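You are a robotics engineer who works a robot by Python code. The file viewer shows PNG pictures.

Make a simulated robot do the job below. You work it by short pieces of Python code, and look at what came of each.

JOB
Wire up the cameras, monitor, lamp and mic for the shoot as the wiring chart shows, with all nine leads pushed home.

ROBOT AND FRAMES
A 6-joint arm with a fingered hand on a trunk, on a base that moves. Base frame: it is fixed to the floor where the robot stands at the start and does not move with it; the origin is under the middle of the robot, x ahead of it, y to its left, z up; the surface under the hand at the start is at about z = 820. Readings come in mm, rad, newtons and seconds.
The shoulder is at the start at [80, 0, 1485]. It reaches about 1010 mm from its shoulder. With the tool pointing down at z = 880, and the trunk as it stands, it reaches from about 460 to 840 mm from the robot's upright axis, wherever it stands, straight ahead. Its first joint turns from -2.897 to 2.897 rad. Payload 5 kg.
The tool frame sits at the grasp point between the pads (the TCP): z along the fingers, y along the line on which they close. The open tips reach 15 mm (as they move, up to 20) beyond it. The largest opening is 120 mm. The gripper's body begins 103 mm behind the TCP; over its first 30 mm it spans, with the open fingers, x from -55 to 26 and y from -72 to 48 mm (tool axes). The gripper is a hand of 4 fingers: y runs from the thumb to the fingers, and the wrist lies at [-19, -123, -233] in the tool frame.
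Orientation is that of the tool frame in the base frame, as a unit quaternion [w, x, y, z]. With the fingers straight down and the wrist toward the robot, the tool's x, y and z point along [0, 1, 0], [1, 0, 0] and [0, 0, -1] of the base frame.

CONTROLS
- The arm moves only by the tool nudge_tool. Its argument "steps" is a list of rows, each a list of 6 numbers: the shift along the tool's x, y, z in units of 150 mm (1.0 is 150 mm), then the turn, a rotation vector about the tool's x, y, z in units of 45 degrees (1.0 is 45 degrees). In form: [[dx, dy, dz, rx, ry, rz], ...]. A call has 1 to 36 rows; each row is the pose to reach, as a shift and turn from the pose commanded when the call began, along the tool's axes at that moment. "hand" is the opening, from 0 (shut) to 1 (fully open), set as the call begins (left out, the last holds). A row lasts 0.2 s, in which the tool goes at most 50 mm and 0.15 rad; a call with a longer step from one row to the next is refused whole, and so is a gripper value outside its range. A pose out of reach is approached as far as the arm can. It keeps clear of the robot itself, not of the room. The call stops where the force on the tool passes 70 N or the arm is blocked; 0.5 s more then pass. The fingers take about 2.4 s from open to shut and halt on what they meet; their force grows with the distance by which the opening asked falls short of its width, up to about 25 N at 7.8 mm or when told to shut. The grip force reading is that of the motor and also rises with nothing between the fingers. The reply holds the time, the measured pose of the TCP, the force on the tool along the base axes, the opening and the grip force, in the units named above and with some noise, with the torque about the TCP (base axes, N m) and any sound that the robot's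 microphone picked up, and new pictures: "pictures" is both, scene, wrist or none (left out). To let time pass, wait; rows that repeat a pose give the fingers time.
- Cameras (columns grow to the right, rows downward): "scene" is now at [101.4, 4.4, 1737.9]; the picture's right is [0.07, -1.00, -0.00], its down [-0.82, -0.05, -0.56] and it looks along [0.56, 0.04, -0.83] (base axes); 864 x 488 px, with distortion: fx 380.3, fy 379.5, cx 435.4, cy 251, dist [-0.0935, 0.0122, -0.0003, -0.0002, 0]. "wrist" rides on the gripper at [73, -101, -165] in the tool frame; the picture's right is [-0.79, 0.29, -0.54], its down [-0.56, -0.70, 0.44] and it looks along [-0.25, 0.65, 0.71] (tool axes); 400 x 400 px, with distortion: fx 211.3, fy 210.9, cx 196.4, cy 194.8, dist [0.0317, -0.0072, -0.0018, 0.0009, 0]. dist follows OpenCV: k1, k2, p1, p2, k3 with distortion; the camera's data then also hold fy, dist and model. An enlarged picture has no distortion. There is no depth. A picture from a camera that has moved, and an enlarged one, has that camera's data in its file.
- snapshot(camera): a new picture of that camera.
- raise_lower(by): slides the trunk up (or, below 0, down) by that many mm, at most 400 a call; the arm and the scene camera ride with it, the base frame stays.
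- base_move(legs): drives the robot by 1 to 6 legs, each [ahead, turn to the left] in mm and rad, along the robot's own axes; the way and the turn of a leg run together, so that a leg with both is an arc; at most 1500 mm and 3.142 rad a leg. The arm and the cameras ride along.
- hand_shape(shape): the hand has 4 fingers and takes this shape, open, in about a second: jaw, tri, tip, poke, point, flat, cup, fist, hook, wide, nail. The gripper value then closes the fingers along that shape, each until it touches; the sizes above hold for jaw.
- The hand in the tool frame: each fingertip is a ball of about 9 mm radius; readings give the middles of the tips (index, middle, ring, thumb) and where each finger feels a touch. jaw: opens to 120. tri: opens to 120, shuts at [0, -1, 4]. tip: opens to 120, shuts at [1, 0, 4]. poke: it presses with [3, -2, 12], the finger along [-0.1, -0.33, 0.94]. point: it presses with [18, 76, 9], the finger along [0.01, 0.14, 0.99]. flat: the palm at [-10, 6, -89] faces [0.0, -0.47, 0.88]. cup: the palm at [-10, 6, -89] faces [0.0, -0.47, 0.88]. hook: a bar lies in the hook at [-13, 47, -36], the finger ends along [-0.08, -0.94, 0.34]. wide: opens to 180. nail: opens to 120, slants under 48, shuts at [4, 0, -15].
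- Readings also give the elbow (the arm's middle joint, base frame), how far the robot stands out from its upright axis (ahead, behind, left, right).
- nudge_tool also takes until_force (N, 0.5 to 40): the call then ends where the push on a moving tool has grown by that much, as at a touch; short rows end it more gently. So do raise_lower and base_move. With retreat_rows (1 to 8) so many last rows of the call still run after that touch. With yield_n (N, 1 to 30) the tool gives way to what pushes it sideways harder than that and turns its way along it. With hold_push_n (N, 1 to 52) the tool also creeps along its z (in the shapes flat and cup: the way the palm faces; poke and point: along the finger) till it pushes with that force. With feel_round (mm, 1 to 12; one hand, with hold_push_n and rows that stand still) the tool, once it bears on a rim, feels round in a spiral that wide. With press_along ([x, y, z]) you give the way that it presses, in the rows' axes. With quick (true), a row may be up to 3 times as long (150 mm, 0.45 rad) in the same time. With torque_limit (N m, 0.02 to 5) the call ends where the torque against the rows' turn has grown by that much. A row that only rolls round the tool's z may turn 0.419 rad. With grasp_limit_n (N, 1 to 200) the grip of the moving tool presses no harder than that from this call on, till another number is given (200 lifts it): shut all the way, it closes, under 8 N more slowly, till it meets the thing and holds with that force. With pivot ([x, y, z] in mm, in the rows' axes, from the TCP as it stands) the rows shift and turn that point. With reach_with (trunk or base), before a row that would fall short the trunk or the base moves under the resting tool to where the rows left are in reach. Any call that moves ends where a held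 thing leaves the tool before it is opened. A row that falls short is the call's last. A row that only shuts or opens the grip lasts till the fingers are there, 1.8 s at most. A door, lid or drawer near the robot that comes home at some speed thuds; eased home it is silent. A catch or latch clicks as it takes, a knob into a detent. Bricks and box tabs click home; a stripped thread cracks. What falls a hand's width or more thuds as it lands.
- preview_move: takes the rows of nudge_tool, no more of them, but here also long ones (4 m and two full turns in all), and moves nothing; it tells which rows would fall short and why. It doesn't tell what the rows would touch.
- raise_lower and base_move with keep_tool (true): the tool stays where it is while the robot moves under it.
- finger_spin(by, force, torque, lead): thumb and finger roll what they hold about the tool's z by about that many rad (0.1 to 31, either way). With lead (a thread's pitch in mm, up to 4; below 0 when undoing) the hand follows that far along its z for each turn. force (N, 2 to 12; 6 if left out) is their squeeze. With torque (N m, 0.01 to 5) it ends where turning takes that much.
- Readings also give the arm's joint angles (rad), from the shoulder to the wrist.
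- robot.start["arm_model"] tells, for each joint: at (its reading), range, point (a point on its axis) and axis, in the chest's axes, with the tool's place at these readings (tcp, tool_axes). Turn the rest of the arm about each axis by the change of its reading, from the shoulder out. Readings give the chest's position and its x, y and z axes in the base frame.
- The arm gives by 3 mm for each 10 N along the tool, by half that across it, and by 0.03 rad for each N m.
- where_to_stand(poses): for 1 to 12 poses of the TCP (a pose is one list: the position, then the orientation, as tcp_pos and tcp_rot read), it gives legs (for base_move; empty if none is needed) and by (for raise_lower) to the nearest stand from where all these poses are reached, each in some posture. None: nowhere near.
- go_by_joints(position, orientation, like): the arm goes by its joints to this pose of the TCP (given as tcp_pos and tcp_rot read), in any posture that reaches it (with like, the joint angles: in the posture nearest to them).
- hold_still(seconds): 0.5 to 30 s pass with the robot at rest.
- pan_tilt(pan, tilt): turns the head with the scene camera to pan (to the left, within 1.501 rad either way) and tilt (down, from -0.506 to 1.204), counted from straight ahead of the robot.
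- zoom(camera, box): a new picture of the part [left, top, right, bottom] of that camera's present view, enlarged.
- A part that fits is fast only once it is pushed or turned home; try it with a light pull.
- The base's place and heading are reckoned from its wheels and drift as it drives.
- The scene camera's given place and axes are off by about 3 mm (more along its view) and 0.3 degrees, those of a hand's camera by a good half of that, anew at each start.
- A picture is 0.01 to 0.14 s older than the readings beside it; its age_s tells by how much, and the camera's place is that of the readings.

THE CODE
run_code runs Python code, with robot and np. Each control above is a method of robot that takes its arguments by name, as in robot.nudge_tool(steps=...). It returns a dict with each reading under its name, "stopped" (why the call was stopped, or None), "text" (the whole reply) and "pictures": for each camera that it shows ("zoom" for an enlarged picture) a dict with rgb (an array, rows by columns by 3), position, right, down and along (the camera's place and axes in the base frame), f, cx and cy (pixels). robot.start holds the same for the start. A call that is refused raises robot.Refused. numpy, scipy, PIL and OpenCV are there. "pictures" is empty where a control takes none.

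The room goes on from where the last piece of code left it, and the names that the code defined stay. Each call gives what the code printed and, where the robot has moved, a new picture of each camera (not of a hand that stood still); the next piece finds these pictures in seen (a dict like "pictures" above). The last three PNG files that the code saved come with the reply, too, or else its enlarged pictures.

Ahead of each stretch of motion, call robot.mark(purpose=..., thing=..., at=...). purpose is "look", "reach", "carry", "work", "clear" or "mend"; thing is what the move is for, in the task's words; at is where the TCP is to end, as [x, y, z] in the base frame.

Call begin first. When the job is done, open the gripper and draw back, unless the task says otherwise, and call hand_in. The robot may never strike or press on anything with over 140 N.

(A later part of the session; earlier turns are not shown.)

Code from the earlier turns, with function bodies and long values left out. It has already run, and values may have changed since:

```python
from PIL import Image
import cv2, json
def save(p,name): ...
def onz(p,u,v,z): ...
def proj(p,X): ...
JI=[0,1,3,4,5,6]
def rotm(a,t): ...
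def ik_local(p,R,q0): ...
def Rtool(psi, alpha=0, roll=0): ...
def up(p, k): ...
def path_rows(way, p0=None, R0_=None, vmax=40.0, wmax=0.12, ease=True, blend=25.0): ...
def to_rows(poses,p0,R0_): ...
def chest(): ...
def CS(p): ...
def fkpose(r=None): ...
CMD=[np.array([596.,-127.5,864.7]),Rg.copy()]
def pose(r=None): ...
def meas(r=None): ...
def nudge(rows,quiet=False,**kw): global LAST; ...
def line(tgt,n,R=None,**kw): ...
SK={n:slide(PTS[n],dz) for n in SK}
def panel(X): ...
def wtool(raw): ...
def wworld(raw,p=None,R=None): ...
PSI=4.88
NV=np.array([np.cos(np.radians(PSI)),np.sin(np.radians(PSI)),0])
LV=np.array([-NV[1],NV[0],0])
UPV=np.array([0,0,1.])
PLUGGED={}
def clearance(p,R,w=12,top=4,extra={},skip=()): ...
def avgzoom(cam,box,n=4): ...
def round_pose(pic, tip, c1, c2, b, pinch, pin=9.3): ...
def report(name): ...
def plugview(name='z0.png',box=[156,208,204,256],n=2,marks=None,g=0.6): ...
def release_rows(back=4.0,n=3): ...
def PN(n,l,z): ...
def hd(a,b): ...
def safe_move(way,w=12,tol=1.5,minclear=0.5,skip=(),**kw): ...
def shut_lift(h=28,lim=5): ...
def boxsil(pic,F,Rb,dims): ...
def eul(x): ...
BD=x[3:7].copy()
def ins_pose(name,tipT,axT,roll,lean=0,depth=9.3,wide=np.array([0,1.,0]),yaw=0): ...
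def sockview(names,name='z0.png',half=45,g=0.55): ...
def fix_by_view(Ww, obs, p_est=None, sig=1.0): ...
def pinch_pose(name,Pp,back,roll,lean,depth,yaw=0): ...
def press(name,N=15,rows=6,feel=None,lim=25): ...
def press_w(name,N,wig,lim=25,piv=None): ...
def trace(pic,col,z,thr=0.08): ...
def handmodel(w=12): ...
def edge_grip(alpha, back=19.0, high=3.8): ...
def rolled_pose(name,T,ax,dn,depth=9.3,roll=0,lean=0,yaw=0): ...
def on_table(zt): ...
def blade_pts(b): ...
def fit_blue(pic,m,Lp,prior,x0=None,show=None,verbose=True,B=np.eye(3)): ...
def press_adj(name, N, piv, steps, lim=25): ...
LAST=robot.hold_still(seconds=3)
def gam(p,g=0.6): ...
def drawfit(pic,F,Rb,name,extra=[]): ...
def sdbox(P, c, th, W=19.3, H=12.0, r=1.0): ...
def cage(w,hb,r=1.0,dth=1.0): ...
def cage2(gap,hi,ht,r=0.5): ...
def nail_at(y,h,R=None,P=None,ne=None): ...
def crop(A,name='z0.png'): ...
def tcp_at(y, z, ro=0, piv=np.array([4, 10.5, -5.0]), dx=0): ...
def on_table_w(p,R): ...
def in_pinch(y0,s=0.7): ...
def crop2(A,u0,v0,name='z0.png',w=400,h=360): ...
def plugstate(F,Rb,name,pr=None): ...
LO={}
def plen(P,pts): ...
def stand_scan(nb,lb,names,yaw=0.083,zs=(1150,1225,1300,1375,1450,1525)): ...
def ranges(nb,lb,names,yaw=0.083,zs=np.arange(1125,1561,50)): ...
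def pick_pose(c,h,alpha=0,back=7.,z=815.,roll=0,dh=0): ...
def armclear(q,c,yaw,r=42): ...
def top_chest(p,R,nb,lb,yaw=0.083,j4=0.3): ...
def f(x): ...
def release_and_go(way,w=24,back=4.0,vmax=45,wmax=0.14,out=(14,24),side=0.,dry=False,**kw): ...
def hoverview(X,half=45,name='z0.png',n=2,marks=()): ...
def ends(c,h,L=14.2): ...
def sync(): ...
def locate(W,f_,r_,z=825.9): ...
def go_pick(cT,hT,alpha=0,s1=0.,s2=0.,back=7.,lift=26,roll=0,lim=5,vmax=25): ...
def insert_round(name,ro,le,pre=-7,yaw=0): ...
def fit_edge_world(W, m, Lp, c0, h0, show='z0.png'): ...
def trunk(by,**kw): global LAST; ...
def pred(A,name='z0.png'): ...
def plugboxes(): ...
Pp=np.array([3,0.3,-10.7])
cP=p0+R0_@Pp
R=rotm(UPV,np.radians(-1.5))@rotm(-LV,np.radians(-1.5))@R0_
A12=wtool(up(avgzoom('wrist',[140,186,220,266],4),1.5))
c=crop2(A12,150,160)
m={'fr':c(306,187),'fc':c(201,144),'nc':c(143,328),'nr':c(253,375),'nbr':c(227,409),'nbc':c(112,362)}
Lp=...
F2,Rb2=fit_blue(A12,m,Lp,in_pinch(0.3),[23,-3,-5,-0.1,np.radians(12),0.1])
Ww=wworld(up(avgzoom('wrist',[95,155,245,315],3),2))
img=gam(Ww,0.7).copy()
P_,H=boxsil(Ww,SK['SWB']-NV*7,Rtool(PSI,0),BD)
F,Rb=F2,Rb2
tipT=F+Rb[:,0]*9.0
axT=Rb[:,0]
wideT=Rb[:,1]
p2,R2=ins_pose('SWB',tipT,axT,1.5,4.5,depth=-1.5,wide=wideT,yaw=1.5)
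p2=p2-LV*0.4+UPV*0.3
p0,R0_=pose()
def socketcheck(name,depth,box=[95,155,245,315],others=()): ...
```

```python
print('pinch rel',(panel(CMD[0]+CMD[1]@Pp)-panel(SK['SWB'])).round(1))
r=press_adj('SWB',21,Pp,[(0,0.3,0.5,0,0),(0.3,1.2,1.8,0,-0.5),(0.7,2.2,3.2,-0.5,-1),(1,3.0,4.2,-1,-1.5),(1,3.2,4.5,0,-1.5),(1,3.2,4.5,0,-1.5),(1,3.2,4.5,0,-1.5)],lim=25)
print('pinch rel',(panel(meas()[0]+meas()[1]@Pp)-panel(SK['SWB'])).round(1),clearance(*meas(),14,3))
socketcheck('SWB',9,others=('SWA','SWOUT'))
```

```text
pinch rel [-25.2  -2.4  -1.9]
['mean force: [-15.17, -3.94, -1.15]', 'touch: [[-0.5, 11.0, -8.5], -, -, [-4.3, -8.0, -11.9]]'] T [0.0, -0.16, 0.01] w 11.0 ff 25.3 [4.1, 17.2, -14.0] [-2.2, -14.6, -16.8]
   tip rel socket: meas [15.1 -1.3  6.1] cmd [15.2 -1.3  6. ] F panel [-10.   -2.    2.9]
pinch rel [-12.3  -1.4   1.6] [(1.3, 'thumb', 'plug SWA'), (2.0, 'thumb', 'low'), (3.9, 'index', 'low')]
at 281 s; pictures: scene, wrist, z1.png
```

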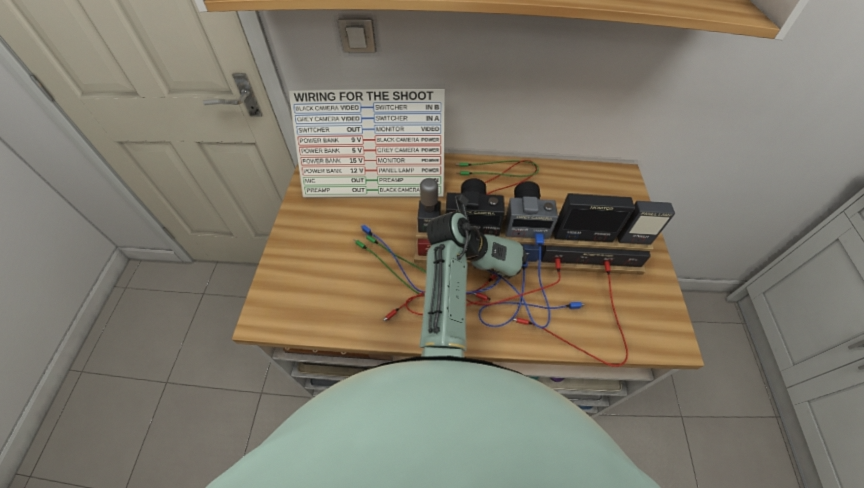

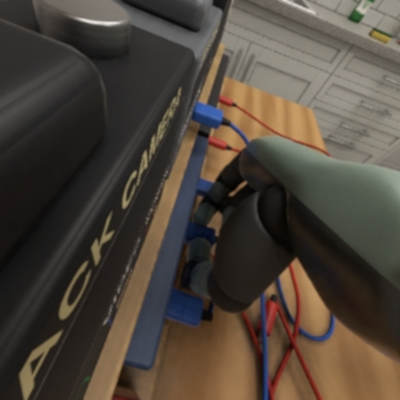

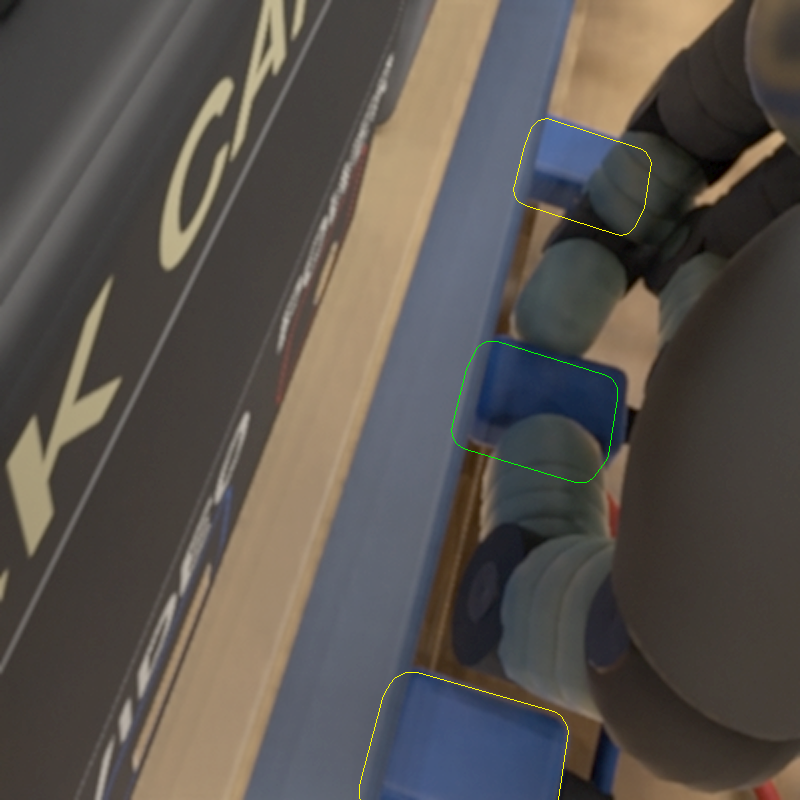

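```python
Pp=np.array([-2.,1.3,-10.2])
r=press_adj('SWB',22,Pp,[(0.6,-0.2,0,0,-0.5),(1.3,-0.4,0,1,-1),(1.6,-0.4,0,-1,-1),(1.6,-0.4,0,0,-1),(1.6,-0.4,0,0,-1)],lim=25)
print('pinch rel',(panel(meas()[0]+meas()[1]@Pp)-panel(SK['SWB'])).round(1),clearance(*meas(),14,4))
socketcheck('SWB',9,others=('SWA','SWOUT'))
```

```text
['touch: [[-0.2, 10.2, -8.8], -, -, [-5.4, -8.0, -13.7]]', 'heard: snap'] T [0.06, -0.19, -0.04] w 12.3 ff 25.1 [5.0, 17.3, -13.7] [-4.4, -14.5, -18.7]
   tip rel socket: meas [18.7 -2.1  5.6] cmd [18.7 -2.1  5.7] F panel [-15.2  -3.1   1.2]
pinch rel [-13.4  -2.1  -0.7] [(-2.5, 'thumb', 'low'), (0.5, 'index', 'low'), (1.2, 'thumb', 'plug SWA'), (5.0, 'cam', 'BChump')]
at 282 s; pictures: scene, wrist, z1.png
```

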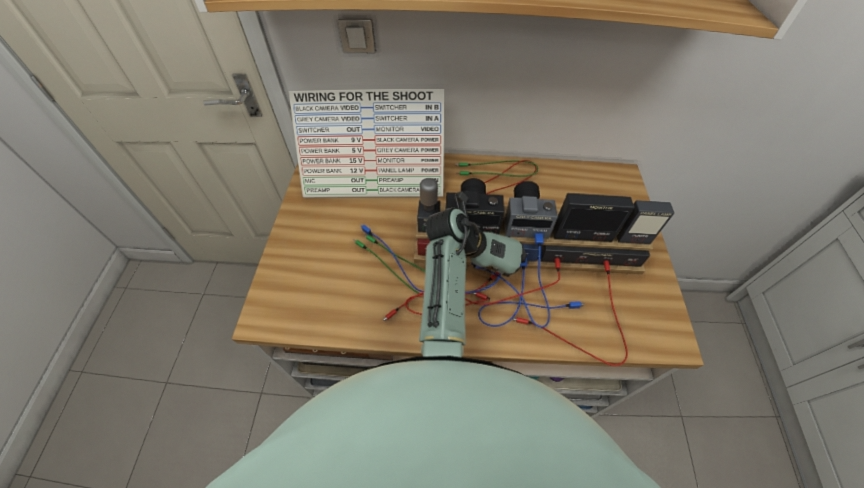

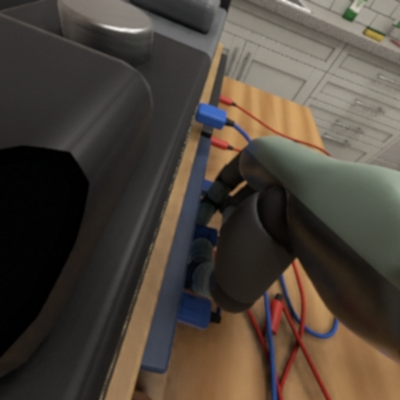

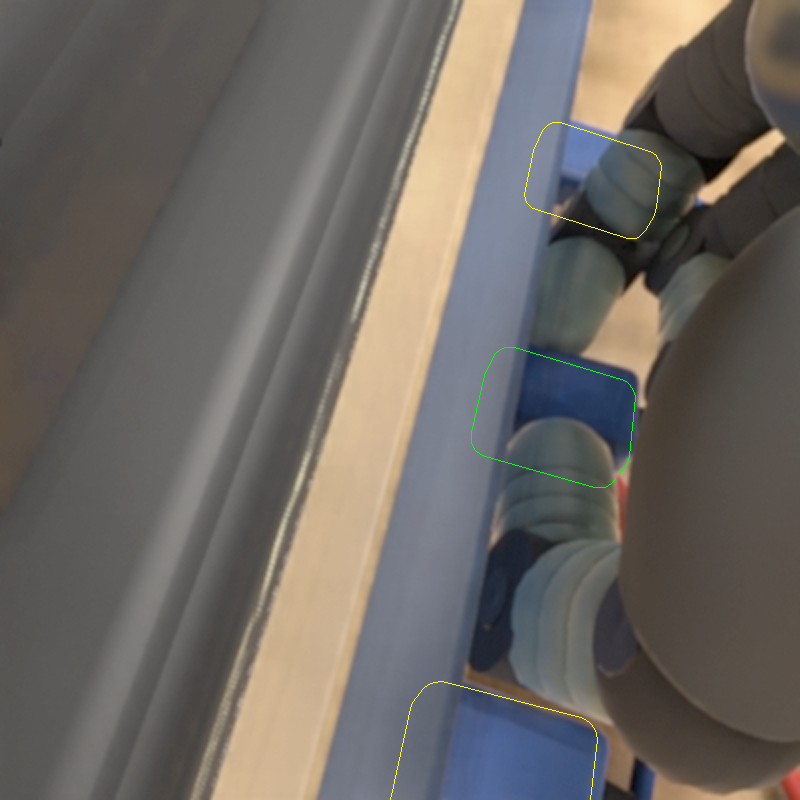

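```python
PLUGGED['SWB']='blue'
Z3=CS(up(avgzoom('scene',[335,215,445,277],4),1.6)); save(Z3,'z0.png')
SL=CS(up(avgzoom('scene',[340,215,600,362],3),1.5)); save(SL,'z1.png')
```

```text
at 282 s; pictures: z0.png, z1.png
```

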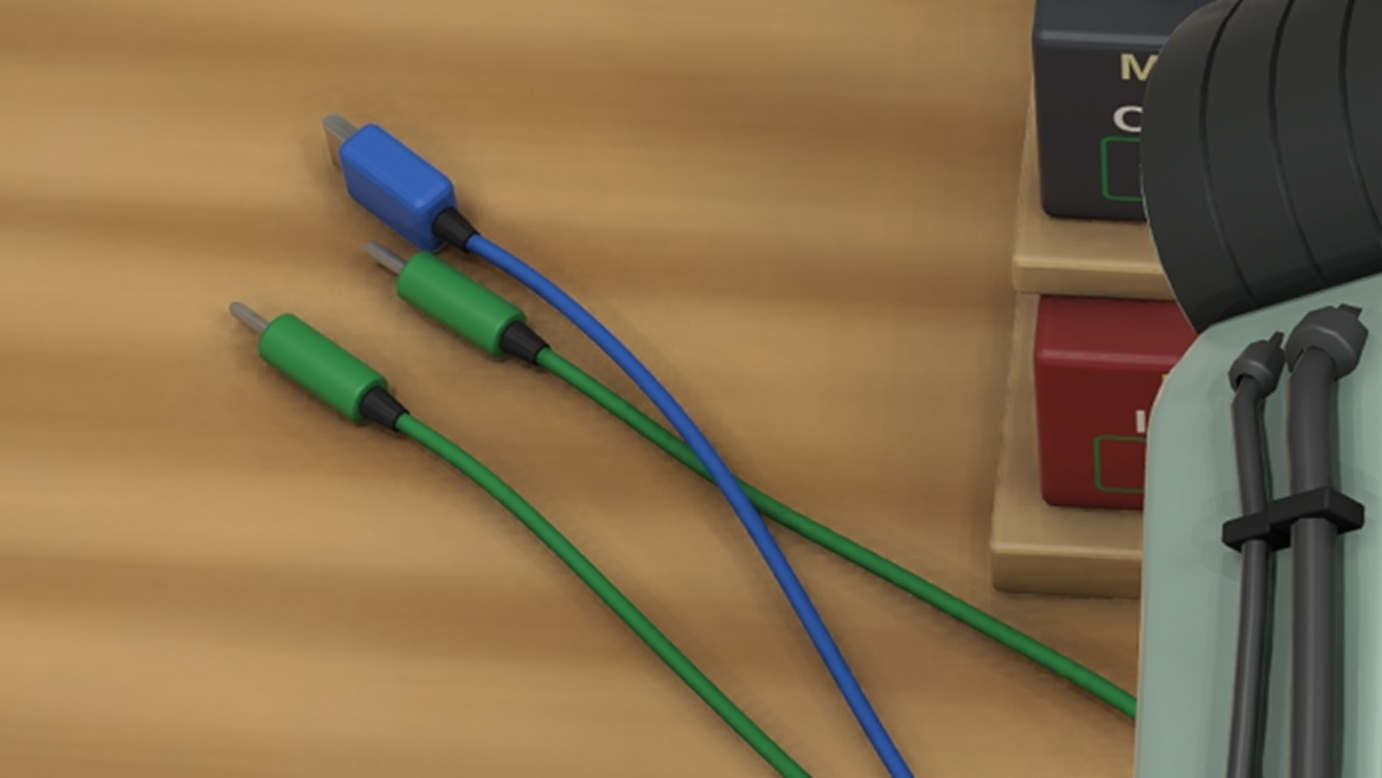

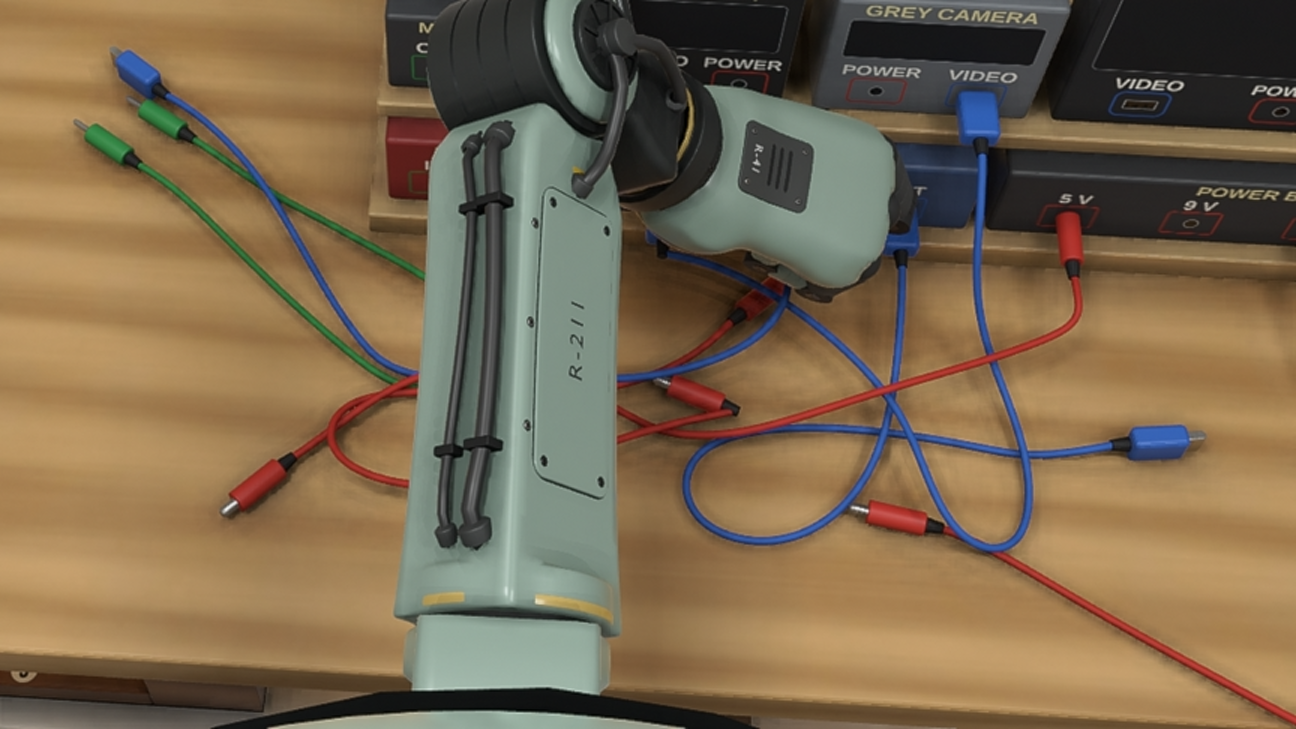

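```python
PX={'g1':(Z3,(274,333),(372,402),825.2),'g2':(Z3,(412,272),(512,337),825.2),'bE':(Z3,(352,152),(437,218),829.5)}
for k,(P_,f_,r_,z) in PX.items():
    print(k,end=' '); LO[k]=locate(P_,f_,r_,z)
print(((LO['g2'][0]-LO['g1'][0])@Rtool(LO['g1'][1],0)).round(1),((LO['bE'][0]-LO['g1'][0])@Rtool(LO['g1'][1],0)).round(1))
def release_and_go(way,w=24,back=4.0,vmax=45,wmax=0.14,out=(14,24),side=0.,dry=False,**kw):
    p0,R0_=pose(); rel=[(p+LV*side*min(1,(k+1)/2),R) for k,(p,R) in enumerate(release_rows(back))]; p1=rel[-1][0]; zt=R0_[:,2]
    first=[(p1-NV*out[0]*0.3-zt*out[1]*0.25,R0_),(p1-NV*out[0]-zt*out[1]*0.8,R0_)]
    poses=rel+first+path_rows(way,first[-1][0],R0_,vmax,wmax,True,25.)
    c,yaw=chest(); Rz=rotm(UPV,yaw); q=np.array(LAST['joint angles']); worst=[];emax=0; Q=[]
    for i,(p,R) in enumerate(poses[2:]):
        q,e=ik_local(Rz.T@(p-c),Rz.T@R,q); emax=max(emax,e); Q.append(q[JI])
        if i>2: worst.append(clearance(p,R,w,1,skip=[])[0])
    print('rows',len(poses),'ik err',round(emax,1),'qmin',np.min(Q,0).round(2),'qmax',np.max(Q,0).round(2),'clear',sorted(worst)[:2])
    if dry: return
    assert emax<3 and min(worst)[0]>2
    r=nudge(to_rows(poses[:36],p0,R0_),hand=w/120,**kw)
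    if len(poses)>36 and r['stopped'] is None: r=nudge(to_rows(poses[36:],*pose()),**kw)
    sync(); return r
pk,Rk=pick_pose(*LO['g1']); robot.mark(purpose='reach',thing='green lead plug',at=[float(v) for v in pk])
way=[(PN(-95,-40,905),Rtool(12,10)),(PN(-100,150,915),Rtool(40,0)),(PN(-30,270,890),Rk),(pk+UPV*48,Rk)]
r=release_and_go(way,w=23,back=12,side=-0.5,out=(8,26))
Wh=hoverview(LO['g1'][0],marks=ends(*LO['g1']),half=50)
```

```text
g1 [772.8 303.8 825.2] [ 36.3 311.4 825.2] hd 60.3 len 29.8
g2 [794.  278.  825.2] [ 55.2 283.8 825.2] hd 61.7 len 29.6
bE [820.9 299.5 829.5] [ 83.9 302.9 829.5] hd 56.9 len 27.9
[-12.   31.2   0. ] [20.1 43.9 -4.3]
rows 18 ik err 0.0 qmin [-0.54  0.1   1.26 -0.69 -1.85  1.04] qmax [-0.01  0.49  1.95 -0.58 -1.46  1.74] clear [(25.9, 'index', 'relief SWB'), (49.0, 'index', 'table')]
t 285.9 p [774.9 298.3 860.4] F [-0.2, -1.0, 0.5] T [0.05, 0.0, 0.02] w 23.4 ff 0.0 stop None
   tips [4.2, 20.9, -14.5] [3.1, -22.1, -15.9] q [-0.532, 0.508, 0.0, 1.232, -0.578, -1.459, 1.112]
   > joints allow a turn about the tool's z of: [0.873, -2.443]
   cmd [768.433 294.116 863.   ] fk [775.074 297.447 861.595] dR [-0.131  0.454  0.25 ]
sync preview [774.9 297.3 862.8] meas [775.  297.9 861. ] dR [0.03 0.03 0.09]
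mark [252.2 312.9]
mark [311.3 348.7]
mark [484.5 453.8]
mark [537.1 485.7]
at 286 s; pictures: scene, wrist, z0.png
```

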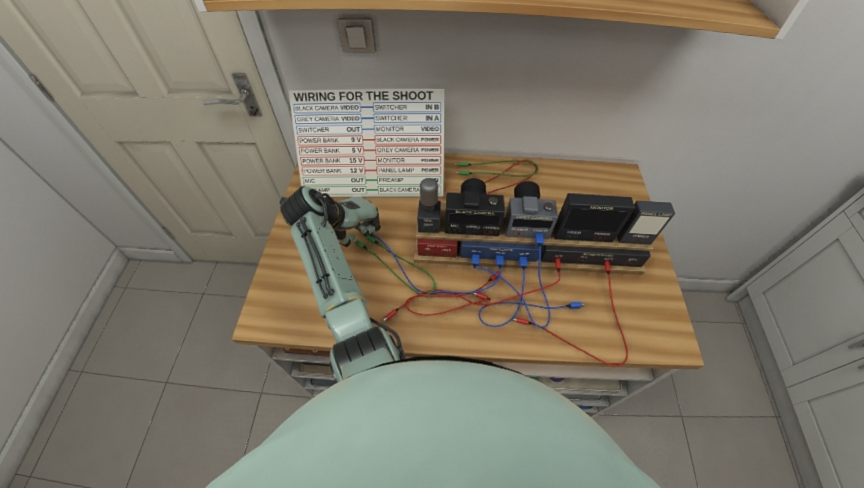

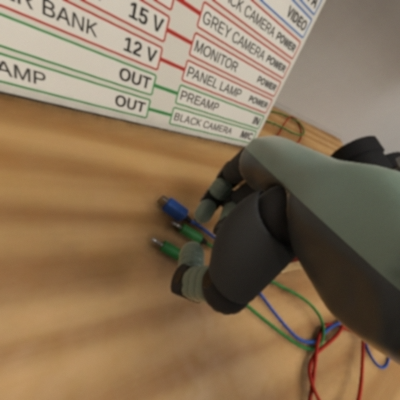

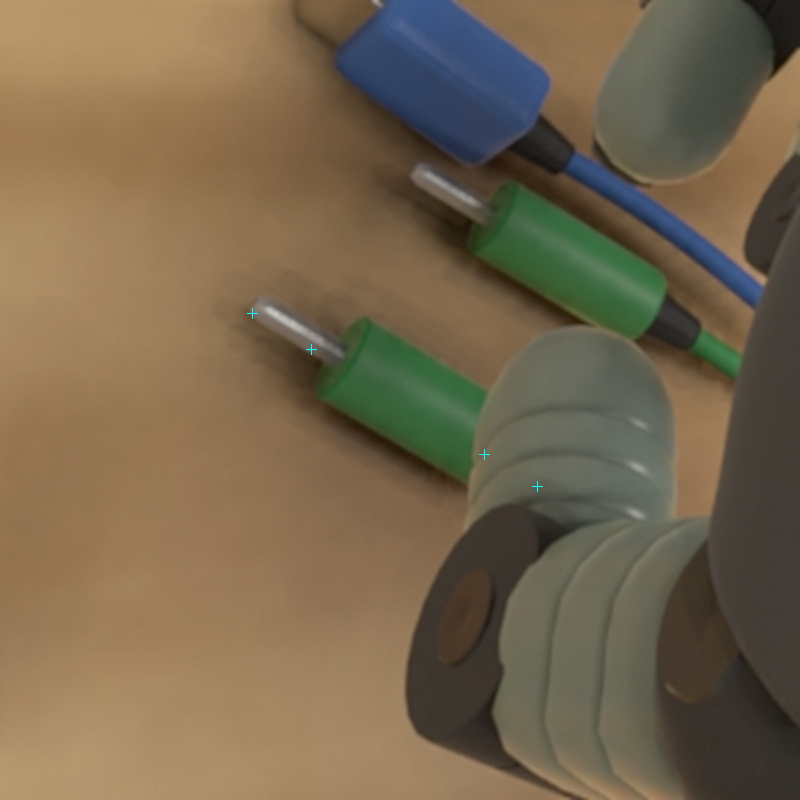

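```python
Fg=onz(Wh,343,359,825.7); Tg=onz(Wh,254,303,825.7); hT=hd(Fg,onz(Wh,478,440,825.7)); print('pin',np.linalg.norm(Tg-Fg).round(1),hT,hd(Tg,Fg))
cN,hN=locate(Wh,(491,218),(655,305),825.7); LO['g2']=(cN,hN)
hT=(hT+hd(Tg,Fg)+LO['g1'][1])/3; cT=Fg-Rtool(hT,0)[:,0]*14.2; print(cT,((cN-cT)@Rtool(hT,0)).round(1))
def go_pick(cT,hT,alpha=0,s1=0.,s2=0.,back=7.,lift=26,roll=0,lim=5,vmax=25,zs=7.5):
    pk,Rk=pick_pose(cT,hT,alpha,back,roll=roll); y=Rk[:,1].copy(); y[2]=0
    p0,R0_=pose(); ns=max(1,int(np.ceil(abs(s2-s1)/5)))
    poses=path_rows([(pk-y*s1+UPV*(zs+15),Rk),(pk-y*s1+UPV*(zs+0.7),Rk)],vmax=vmax,blend=8.,ease=False)
    poses+=[(pk-y*(s1+(s2-s1)*(k+1)/ns)+UPV*(zs-(zs-4.5)*((k+1)/ns)**2),Rk) for k in range(ns)]
    r=nudge(to_rows(poses,p0,R0_),quiet=True); print('near',r['stopped'],r['contact_force'],r.get('touch'))
    p0,R0_=pose()
    r=nudge(to_rows([(pk-y*s2+UPV*(2.6-1.6*k),Rk) for k in range(5)],p0,R0_),until_force=3,quiet=True); CMD[1]=Rk; CMD[0][:2]=(pk-y*s2)[:2]
    print('down z',CMD[0][2].round(1),r['contact_force'],r.get('touch'),(r['stopped'] or '')[:20])
    if lift: return shut_lift(lift,lim)
r=go_pick(cT,hT,s1=4.5,s2=21,zs=7.5,lift=0)
A5=wtool(up(avgzoom('wrist',[146,176,246,276],2),1.5)); Image.fromarray(gam(A5)).save('z0.png')
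```

```text
pin 14.2 60.622435584991436 59.36891408488746
[793.4 273.1 825.7] [ 54.2 279.  825.7] hd 65.9 len 29.9
[771.336 299.596 825.7  ] [-12.   32.3   0. ]
near None [-0.1, -0.7, -0.6] None
down z 814.2 [0.5, 0.0, 0.8] [[8.1, 14.9, -5.2], None, None, None] stopped in row 5: th
at 289 s; pictures: scene, wrist, z0.png
```

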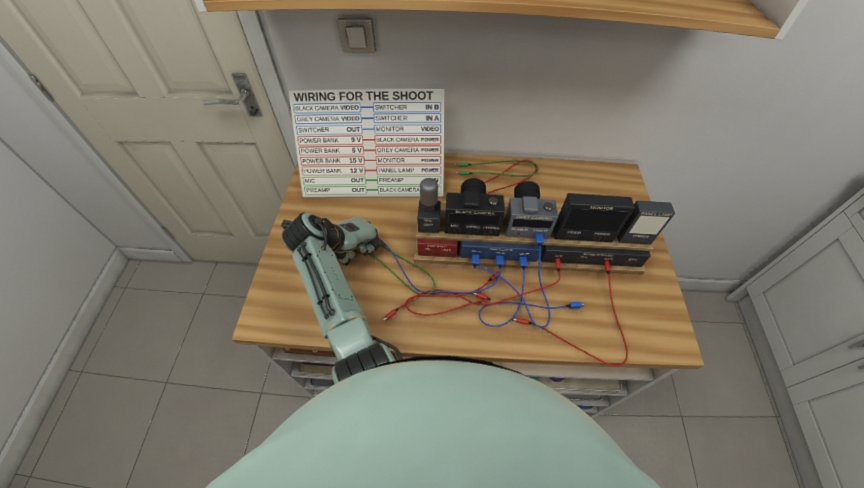

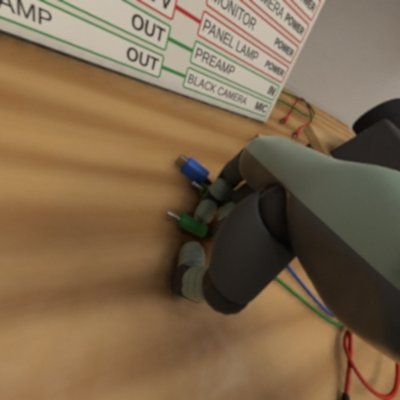

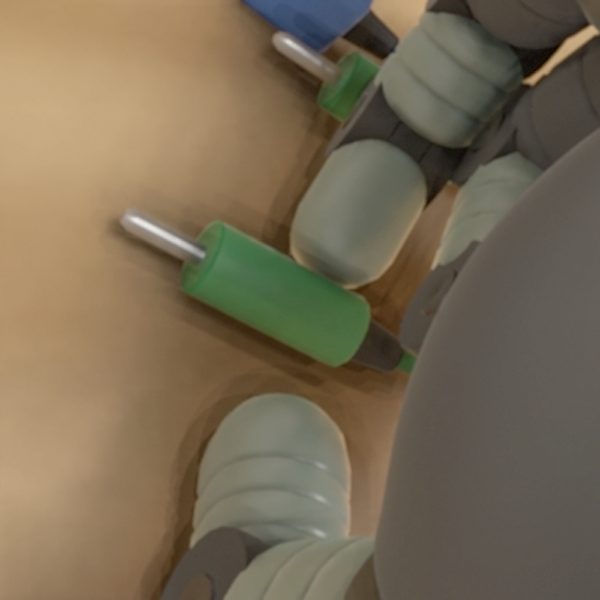

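```python
r=shut_lift(24)
assert r['width']>4
TG=np.array([38.5,1.5,-6.5]); AG=eul(np.radians([-2,6,0]))[:,0]
pH,RH=ins_pose('PREOUT',TG,AG,0,2,depth=-18); print(clearance(pH+NV*35,RH,12,3))
robot.mark(purpose='carry',thing='green lead plug to preamp OUT',at=[float(v) for v in pH+NV*32])
p0,R0_=pose()
way=[(p0+UPV*35-NV*25-LV*10,Rtool(52,0)),(PN(-95,205,890),Rtool(25,3)),(pH-NV*25+UPV*20+LV*12,RH),(pH,RH)]
r=safe_move(way,vmax=40,wmax=0.14,grasp_limit_n=15); sync()
P=plugview(box=[150,204,202,256])
```

```text
shut: w 6.2 ff 4.8 touch [[5.4, 5.9, -11.4], None, None, [3.9, -8.6, -14.4]] z 813.9
lift: w 5.7 ff 5.0 touch [[4.9, 4.0, -12.8], None, None, [4.0, -7.2, -13.3]] tips [5.1, 11.3, -14.3] [2.6, -14.9, -17.3] stop None
[(8.6, 'index', 'low'), (9.9, 'thumb', 'low'), (12.7, 'index', 'base')]
ik err 0.0 q end [-0.28  0.27  1.54 -0.68 -1.84  1.76] clear (31.0, 'thumb', 'table')
t 294.5 p [701.1  64.  843. ] F [-0.1, 0.2, -0.5] T [0.0, -0.01, -0.02] w 4.4 ff 15.3 stop None
   tips [5.1, 10.7, -14.1] [3.5, -13.1, -16.2] q [-0.284, 0.267, 0.0, 1.534, -0.679, -1.834, 1.768]
   > touch: [[4.2, 4.5, -12.0], -, -, [3.0, -7.0, -14.2]]
   > joints allow a turn about the tool's z of: [0.349, -3.84]
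   cmd [701.471  64.493 844.844] fk [700.971  65.171 842.828] dR [-0.032 -0.032 -0.132]
sync preview [700.5  64.6 842.6] meas [701.   64.6 842.9] dR [-0.01  0.16  0.15]
at 294 s; pictures: scene, wrist, z0.png
```

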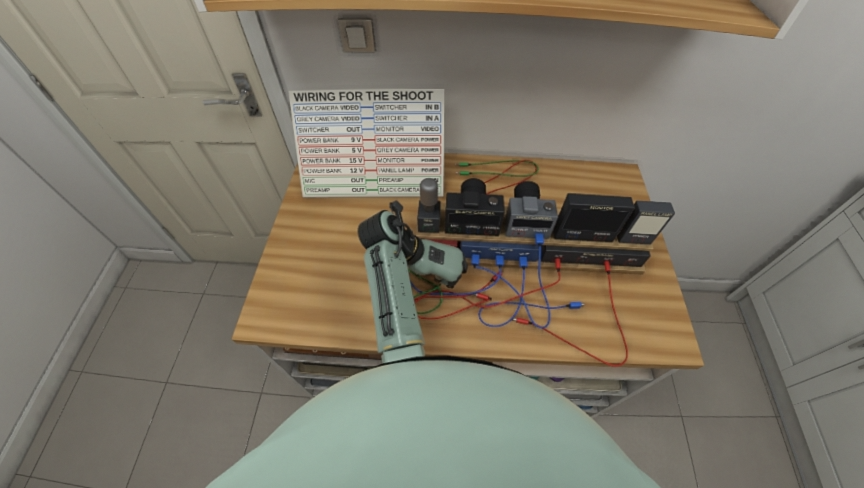

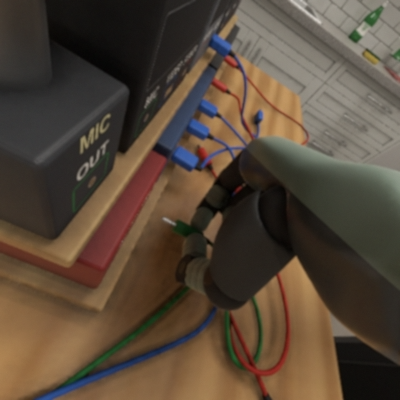

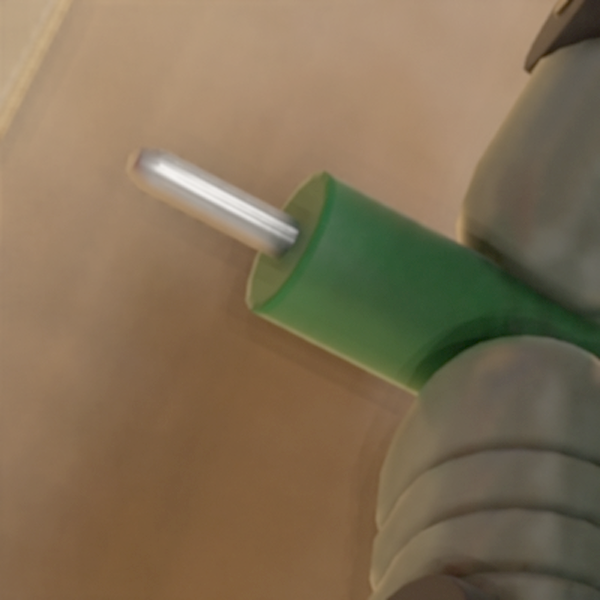

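```python
T,ax=round_pose(P,(130,161),(325,172),(251,307),23,np.array([3.6,-1.2,-11.3]),pin=14.0)
Ww=sockview(['MICOUT','BCMIC'],half=45,name='z1.png')
```

```text
face [ 25.515  -3.699 -11.207] tip [ 39.442  -5.124 -11.244] yaw -5.8 pitch -0.2 dia 11.75 grip behind face 22.1 miss 0.3 tip px [131.33  158.041]
MICOUT [142.6 486.2]
BCMIC [455.4 113.4]
at 294 s; pictures: z1.png
```

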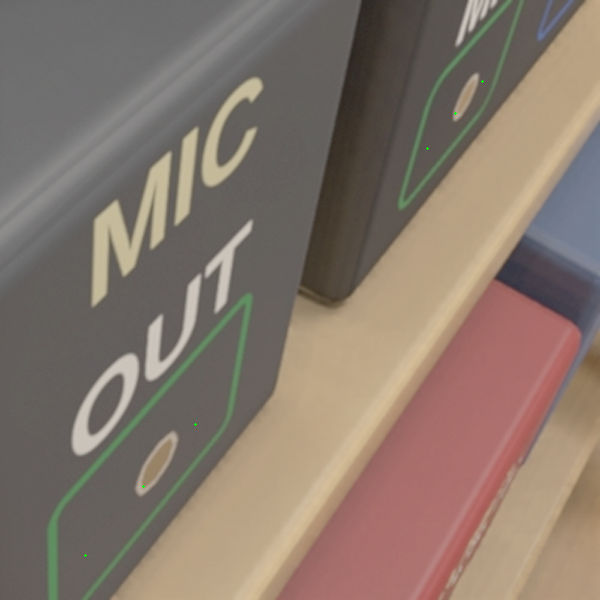

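```python
tipT,axT=T,ax
W1=Ww
W2=wworld(up(avgzoom('wrist',[140,25,260,175],4),2)); img=gam(W2,0.6).copy()
for n_ in ('SWA','SWB','SWOUT','GCVID'):
    P_,H=boxsil(W2,SK[n_],Rtool(PSI,0),BD); cv2.polylines(img,[P_[H.vertices].round().astype(np.int32)],True,(255,255,0),1)
for n_ in ('BCMIC','BCVID','BCPOW','GCPOW'):
    u,v=proj(W2,SK[n_]); cv2.circle(img,(int(round(u)),int(round(v))),1,(0,255,0),-1); print(n_,np.round([u,v],1))
Image.fromarray(img).save('z0.png')
d=fix_by_view(W1,{'MICOUT':(157,463),'BCMIC':(466,97)},sig=3.0)
print(LAST['tcp_pos'],fkpose()[0],CMD[0])
```

```text
BCMIC [ 99.6 505.1]
BCVID [221.1 360. ]
BCPOW [308.  256.4]
GCPOW [404.2 141.8]
shift [ 0.17  1.72 -1.55] res [ 0.   0.1 -0.1 -0.   0.   0.6 -0.5]
[701.1, 64.0, 843.0] [700.971  65.171 842.828] [700.754  64.606 842.769]
at 294 s; pictures: z0.png
```

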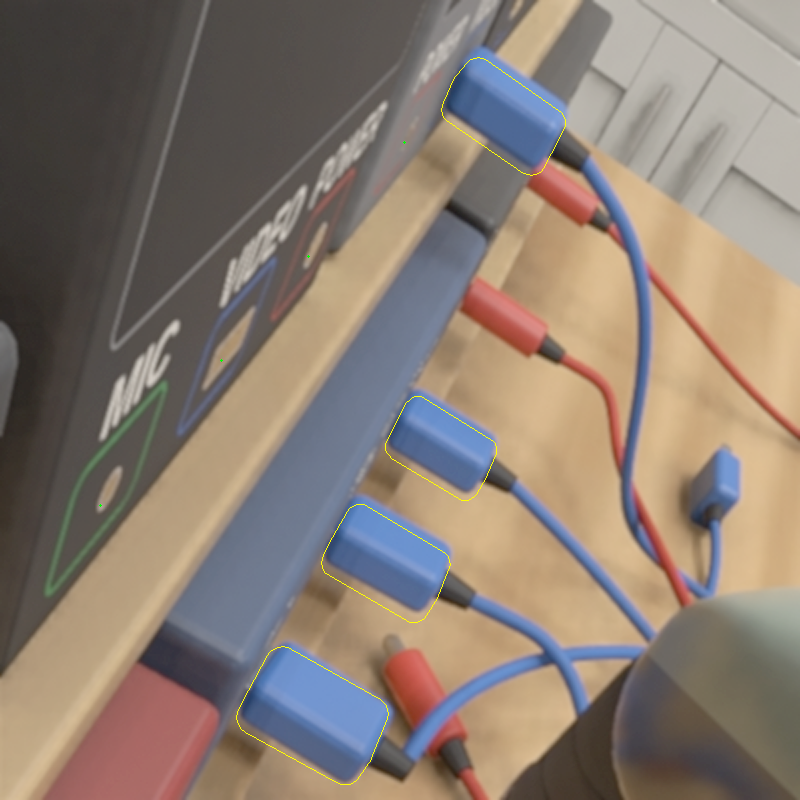

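```python
CMD[0]=CMD[0]+d
for ro,le in ((0,0),(0,4),(0,7),(5,4)): print(ro,le,clearance(*ins_pose('PREOUT',tipT,axT,ro,le,depth=17),12,3))
```

```text
0 0 [(6.5, 'thumb', 'low'), (9.7, 'index', 'low'), (12.6, 'cam', 'michead')]
0 4 [(7.3, 'thumb', 'low'), (9.9, 'index', 'low'), (11.1, 'index', 'base')]
0 7 [(7.7, 'thumb', 'low'), (9.4, 'index', 'base'), (9.6, 'thumb', 'base')]
5 4 [(2.2, 'cam', 'michead'), (7.5, 'thumb', 'low'), (9.8, 'index', 'low')]
at 294 s; pictures: none, as the robot has not moved
```

```python
r=insert_round('PREOUT',0,1.5)
P=plugview(marks=[tipT,tipT-axT*14],box=[140,190,210,260])
```

```text
tip rel socket: meas [-6.8 -1.3  1.4] cmd [-7.  0.  0.] F panel [-0.5 -0.1 -0.2]
enter: stopped in row 5: the force on
   tip rel socket: meas [-0.2 -1.8  0.6] cmd [-0.2 -2.   0.4] F panel [-2.1  0.3  0.3]
at 297 s; pictures: scene, wrist, z0.png
```

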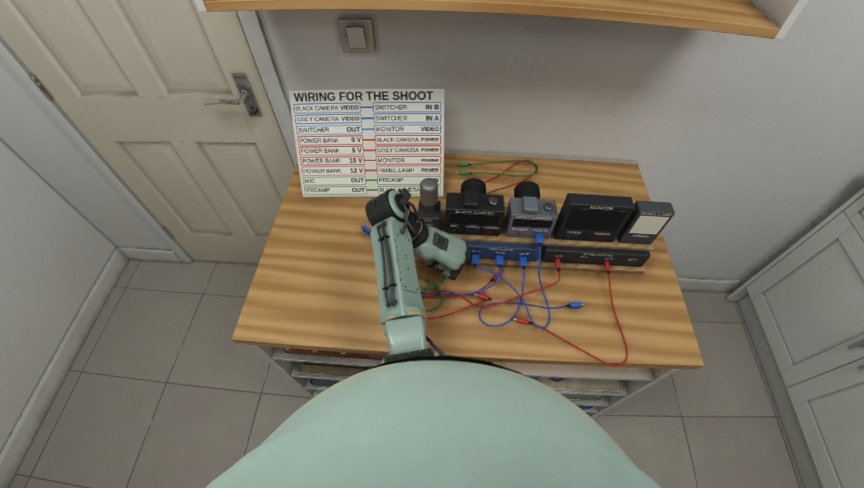

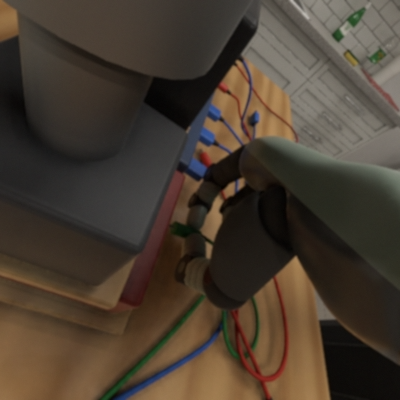

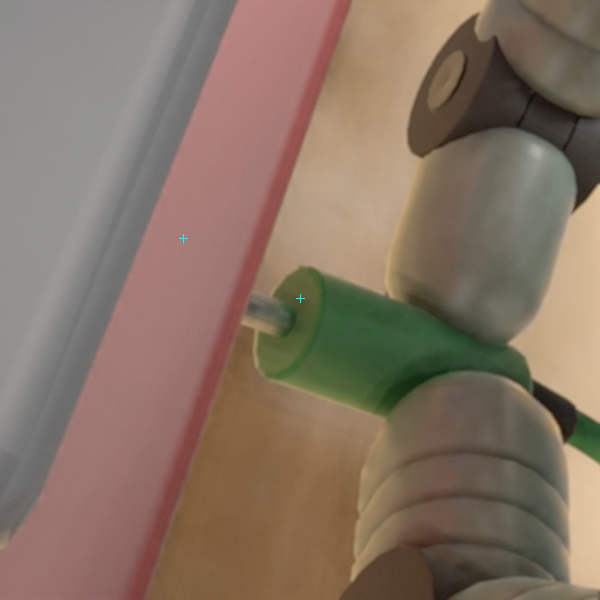

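```python
sync()
P=plugview(box=[156,208,204,256],n=4,name='z0.png')
W2=wworld(up(avgzoom('wrist',[150,80,260,190],4),2)); img=gam(W2,0.55).copy()
for n_ in ('SWA','SWB','SWOUT'):
    P_,H=boxsil(W2,SK[n_],Rtool(PSI,0),BD); cv2.polylines(img,[P_[H.vertices].round().astype(np.int32)],True,(255,255,0),1)
Image.fromarray(img).save('z1.png')
S=CS(up(avgzoom('scene',[400,225,490,276],3),1.4)); save(S,'z2.png'); print(proj(S,SK['PREOUT']))
```

```text
sync preview [717.1  60.1 845.7] meas [717.4  60.  844.9] dR [-0.08  0.07  0.09]
[623.383 380.204]
at 297 s; pictures: scene, wrist, z0.png, z1.png, z2.png
```

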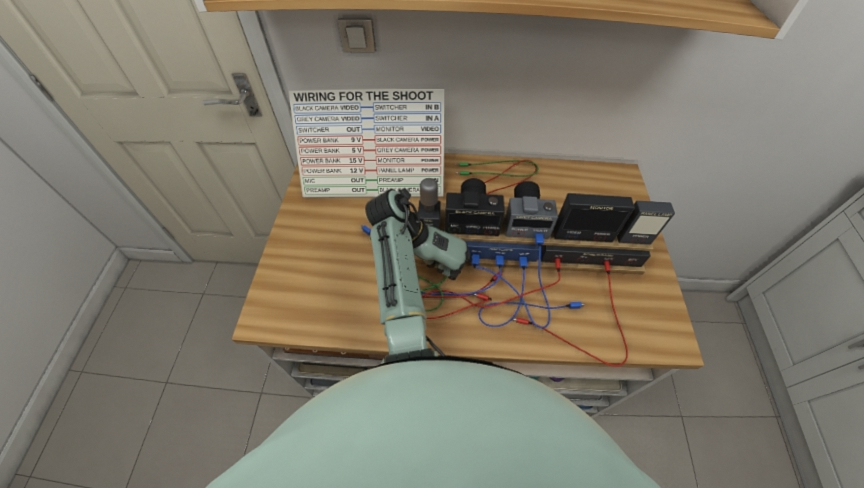

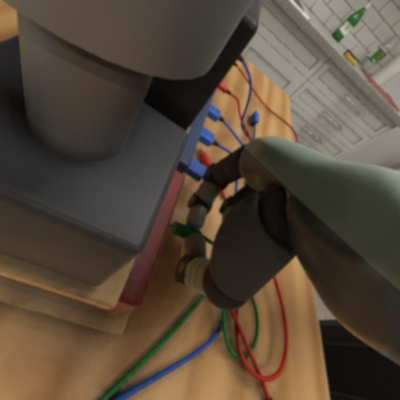

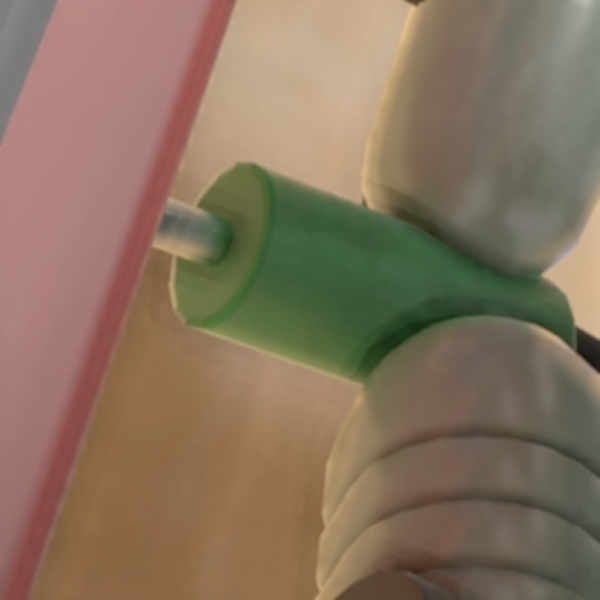

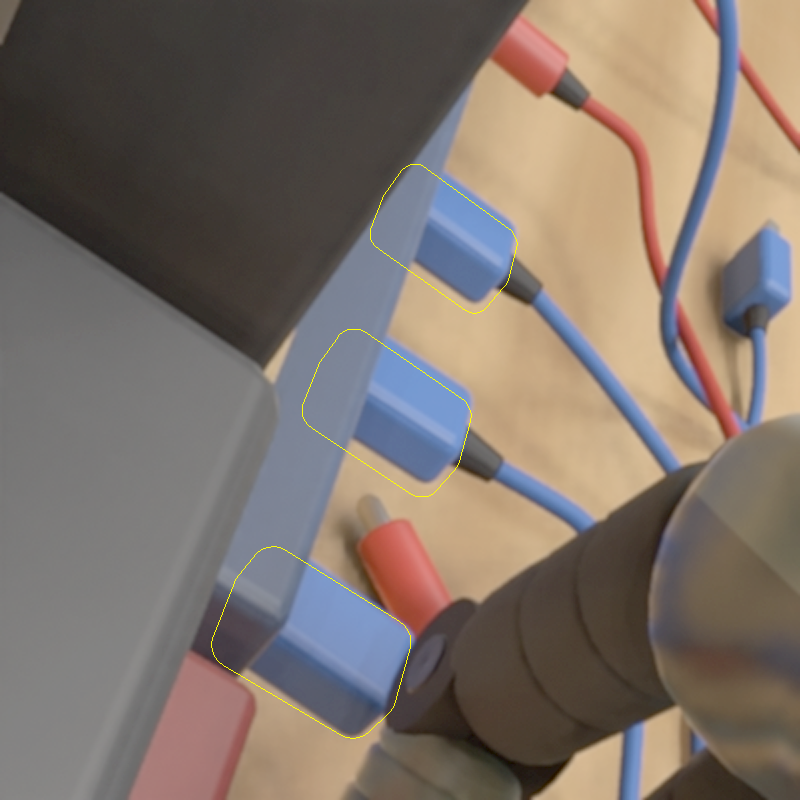

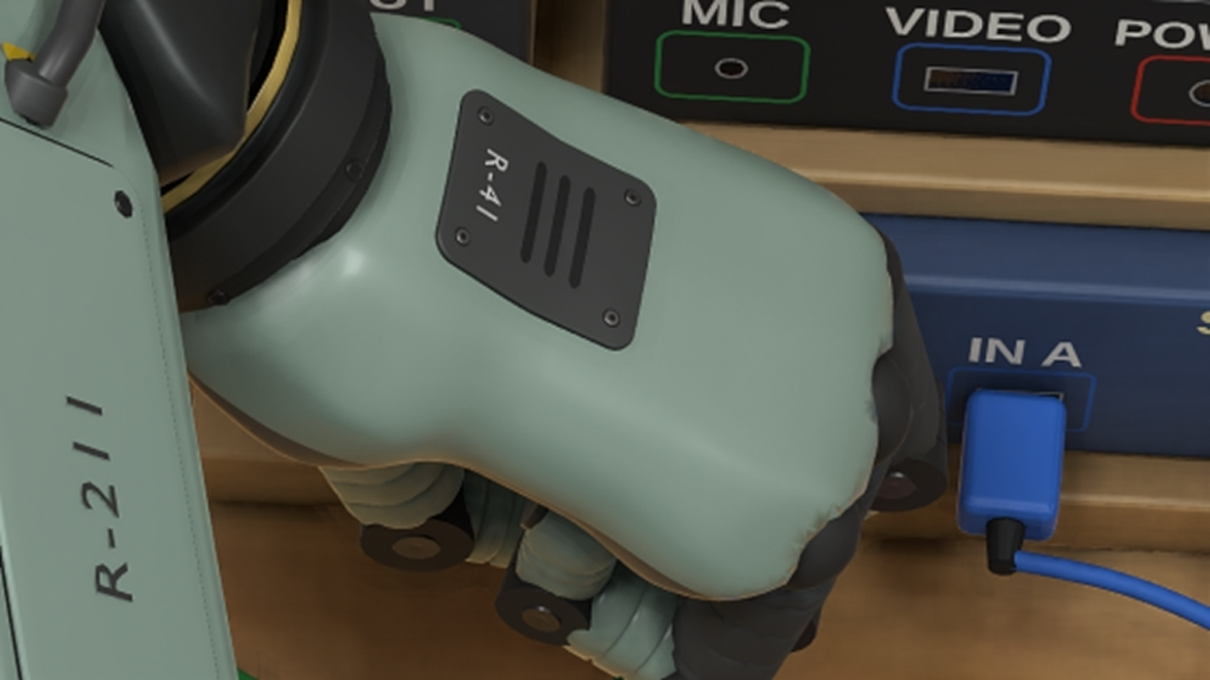

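```python
T2,ax2=round_pose(P,(100,203),(250,163),(190,326),41,np.array([3.6,-1.2,-11.3]),pin=14.0)
print(LAST['fingertips'],LAST.get('touch'))
print('tip rel',(panel(CMD[0]+d+CMD[1]@T2)-panel(SK['PREOUT'])).round(1))
```

```text
face [ 26.371  -8.473 -13.784] tip [ 39.665 -12.596 -15.292] yaw -17.2 pitch -6.2 dia 11.87 grip behind face 24.0 miss 0.2 tip px [ 45.637 183.119]
[[9.7, 9.5, -13.6], [-10.8, -2.2, -69.3], [-32.8, -4.8, -76.6], [3.3, -14.4, -17.6]] [[7.6, 3.5, -12.1], None, None, [5.2, -7.5, -12.4]]
tip rel [0.6 7.4 3.6]
at 297 s; pictures: none, as the robot has not moved
```

```python
robot.mark(purpose='mend',thing='green lead plug into preamp OUT',at=[float(v) for v in CMD[0]-NV*7])
R=rotm(-LV,np.radians(2))@CMD[1]
r=line(CMD[0]-NV*8,3,R=R,hand=0,grasp_limit_n=22); sync()
P=plugview(box=[152,206,204,258],n=5,name='z0.png')
```

```text
t 297.9 p [709.2  59.9 846.4] F [0.3, 0.4, -0.2] T [-0.01, 0.04, 0.0] w 3.2 ff 22.4 stop None
   tips [5.9, 8.9, -15.1] [6.3, -14.3, -17.4] q [-0.251, 0.346, 0.0, 1.44, -0.653, -1.902, 1.756]
   > touch: [[5.8, 3.0, -11.6], -, -, [4.5, -6.6, -12.9]]
   > joints allow a turn about the tool's z of: [0.175, -3.84]
   cmd [709.293  59.359 845.276] fk [708.78   59.327 845.649] dR [0.123 0.194 0.05 ]
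sync preview [708.7  59.2 845.7] meas [709.   59.6 846. ] dR [ 0.03 -0.01  0.1 ]
at 298 s; pictures: scene, wrist, z0.png
```

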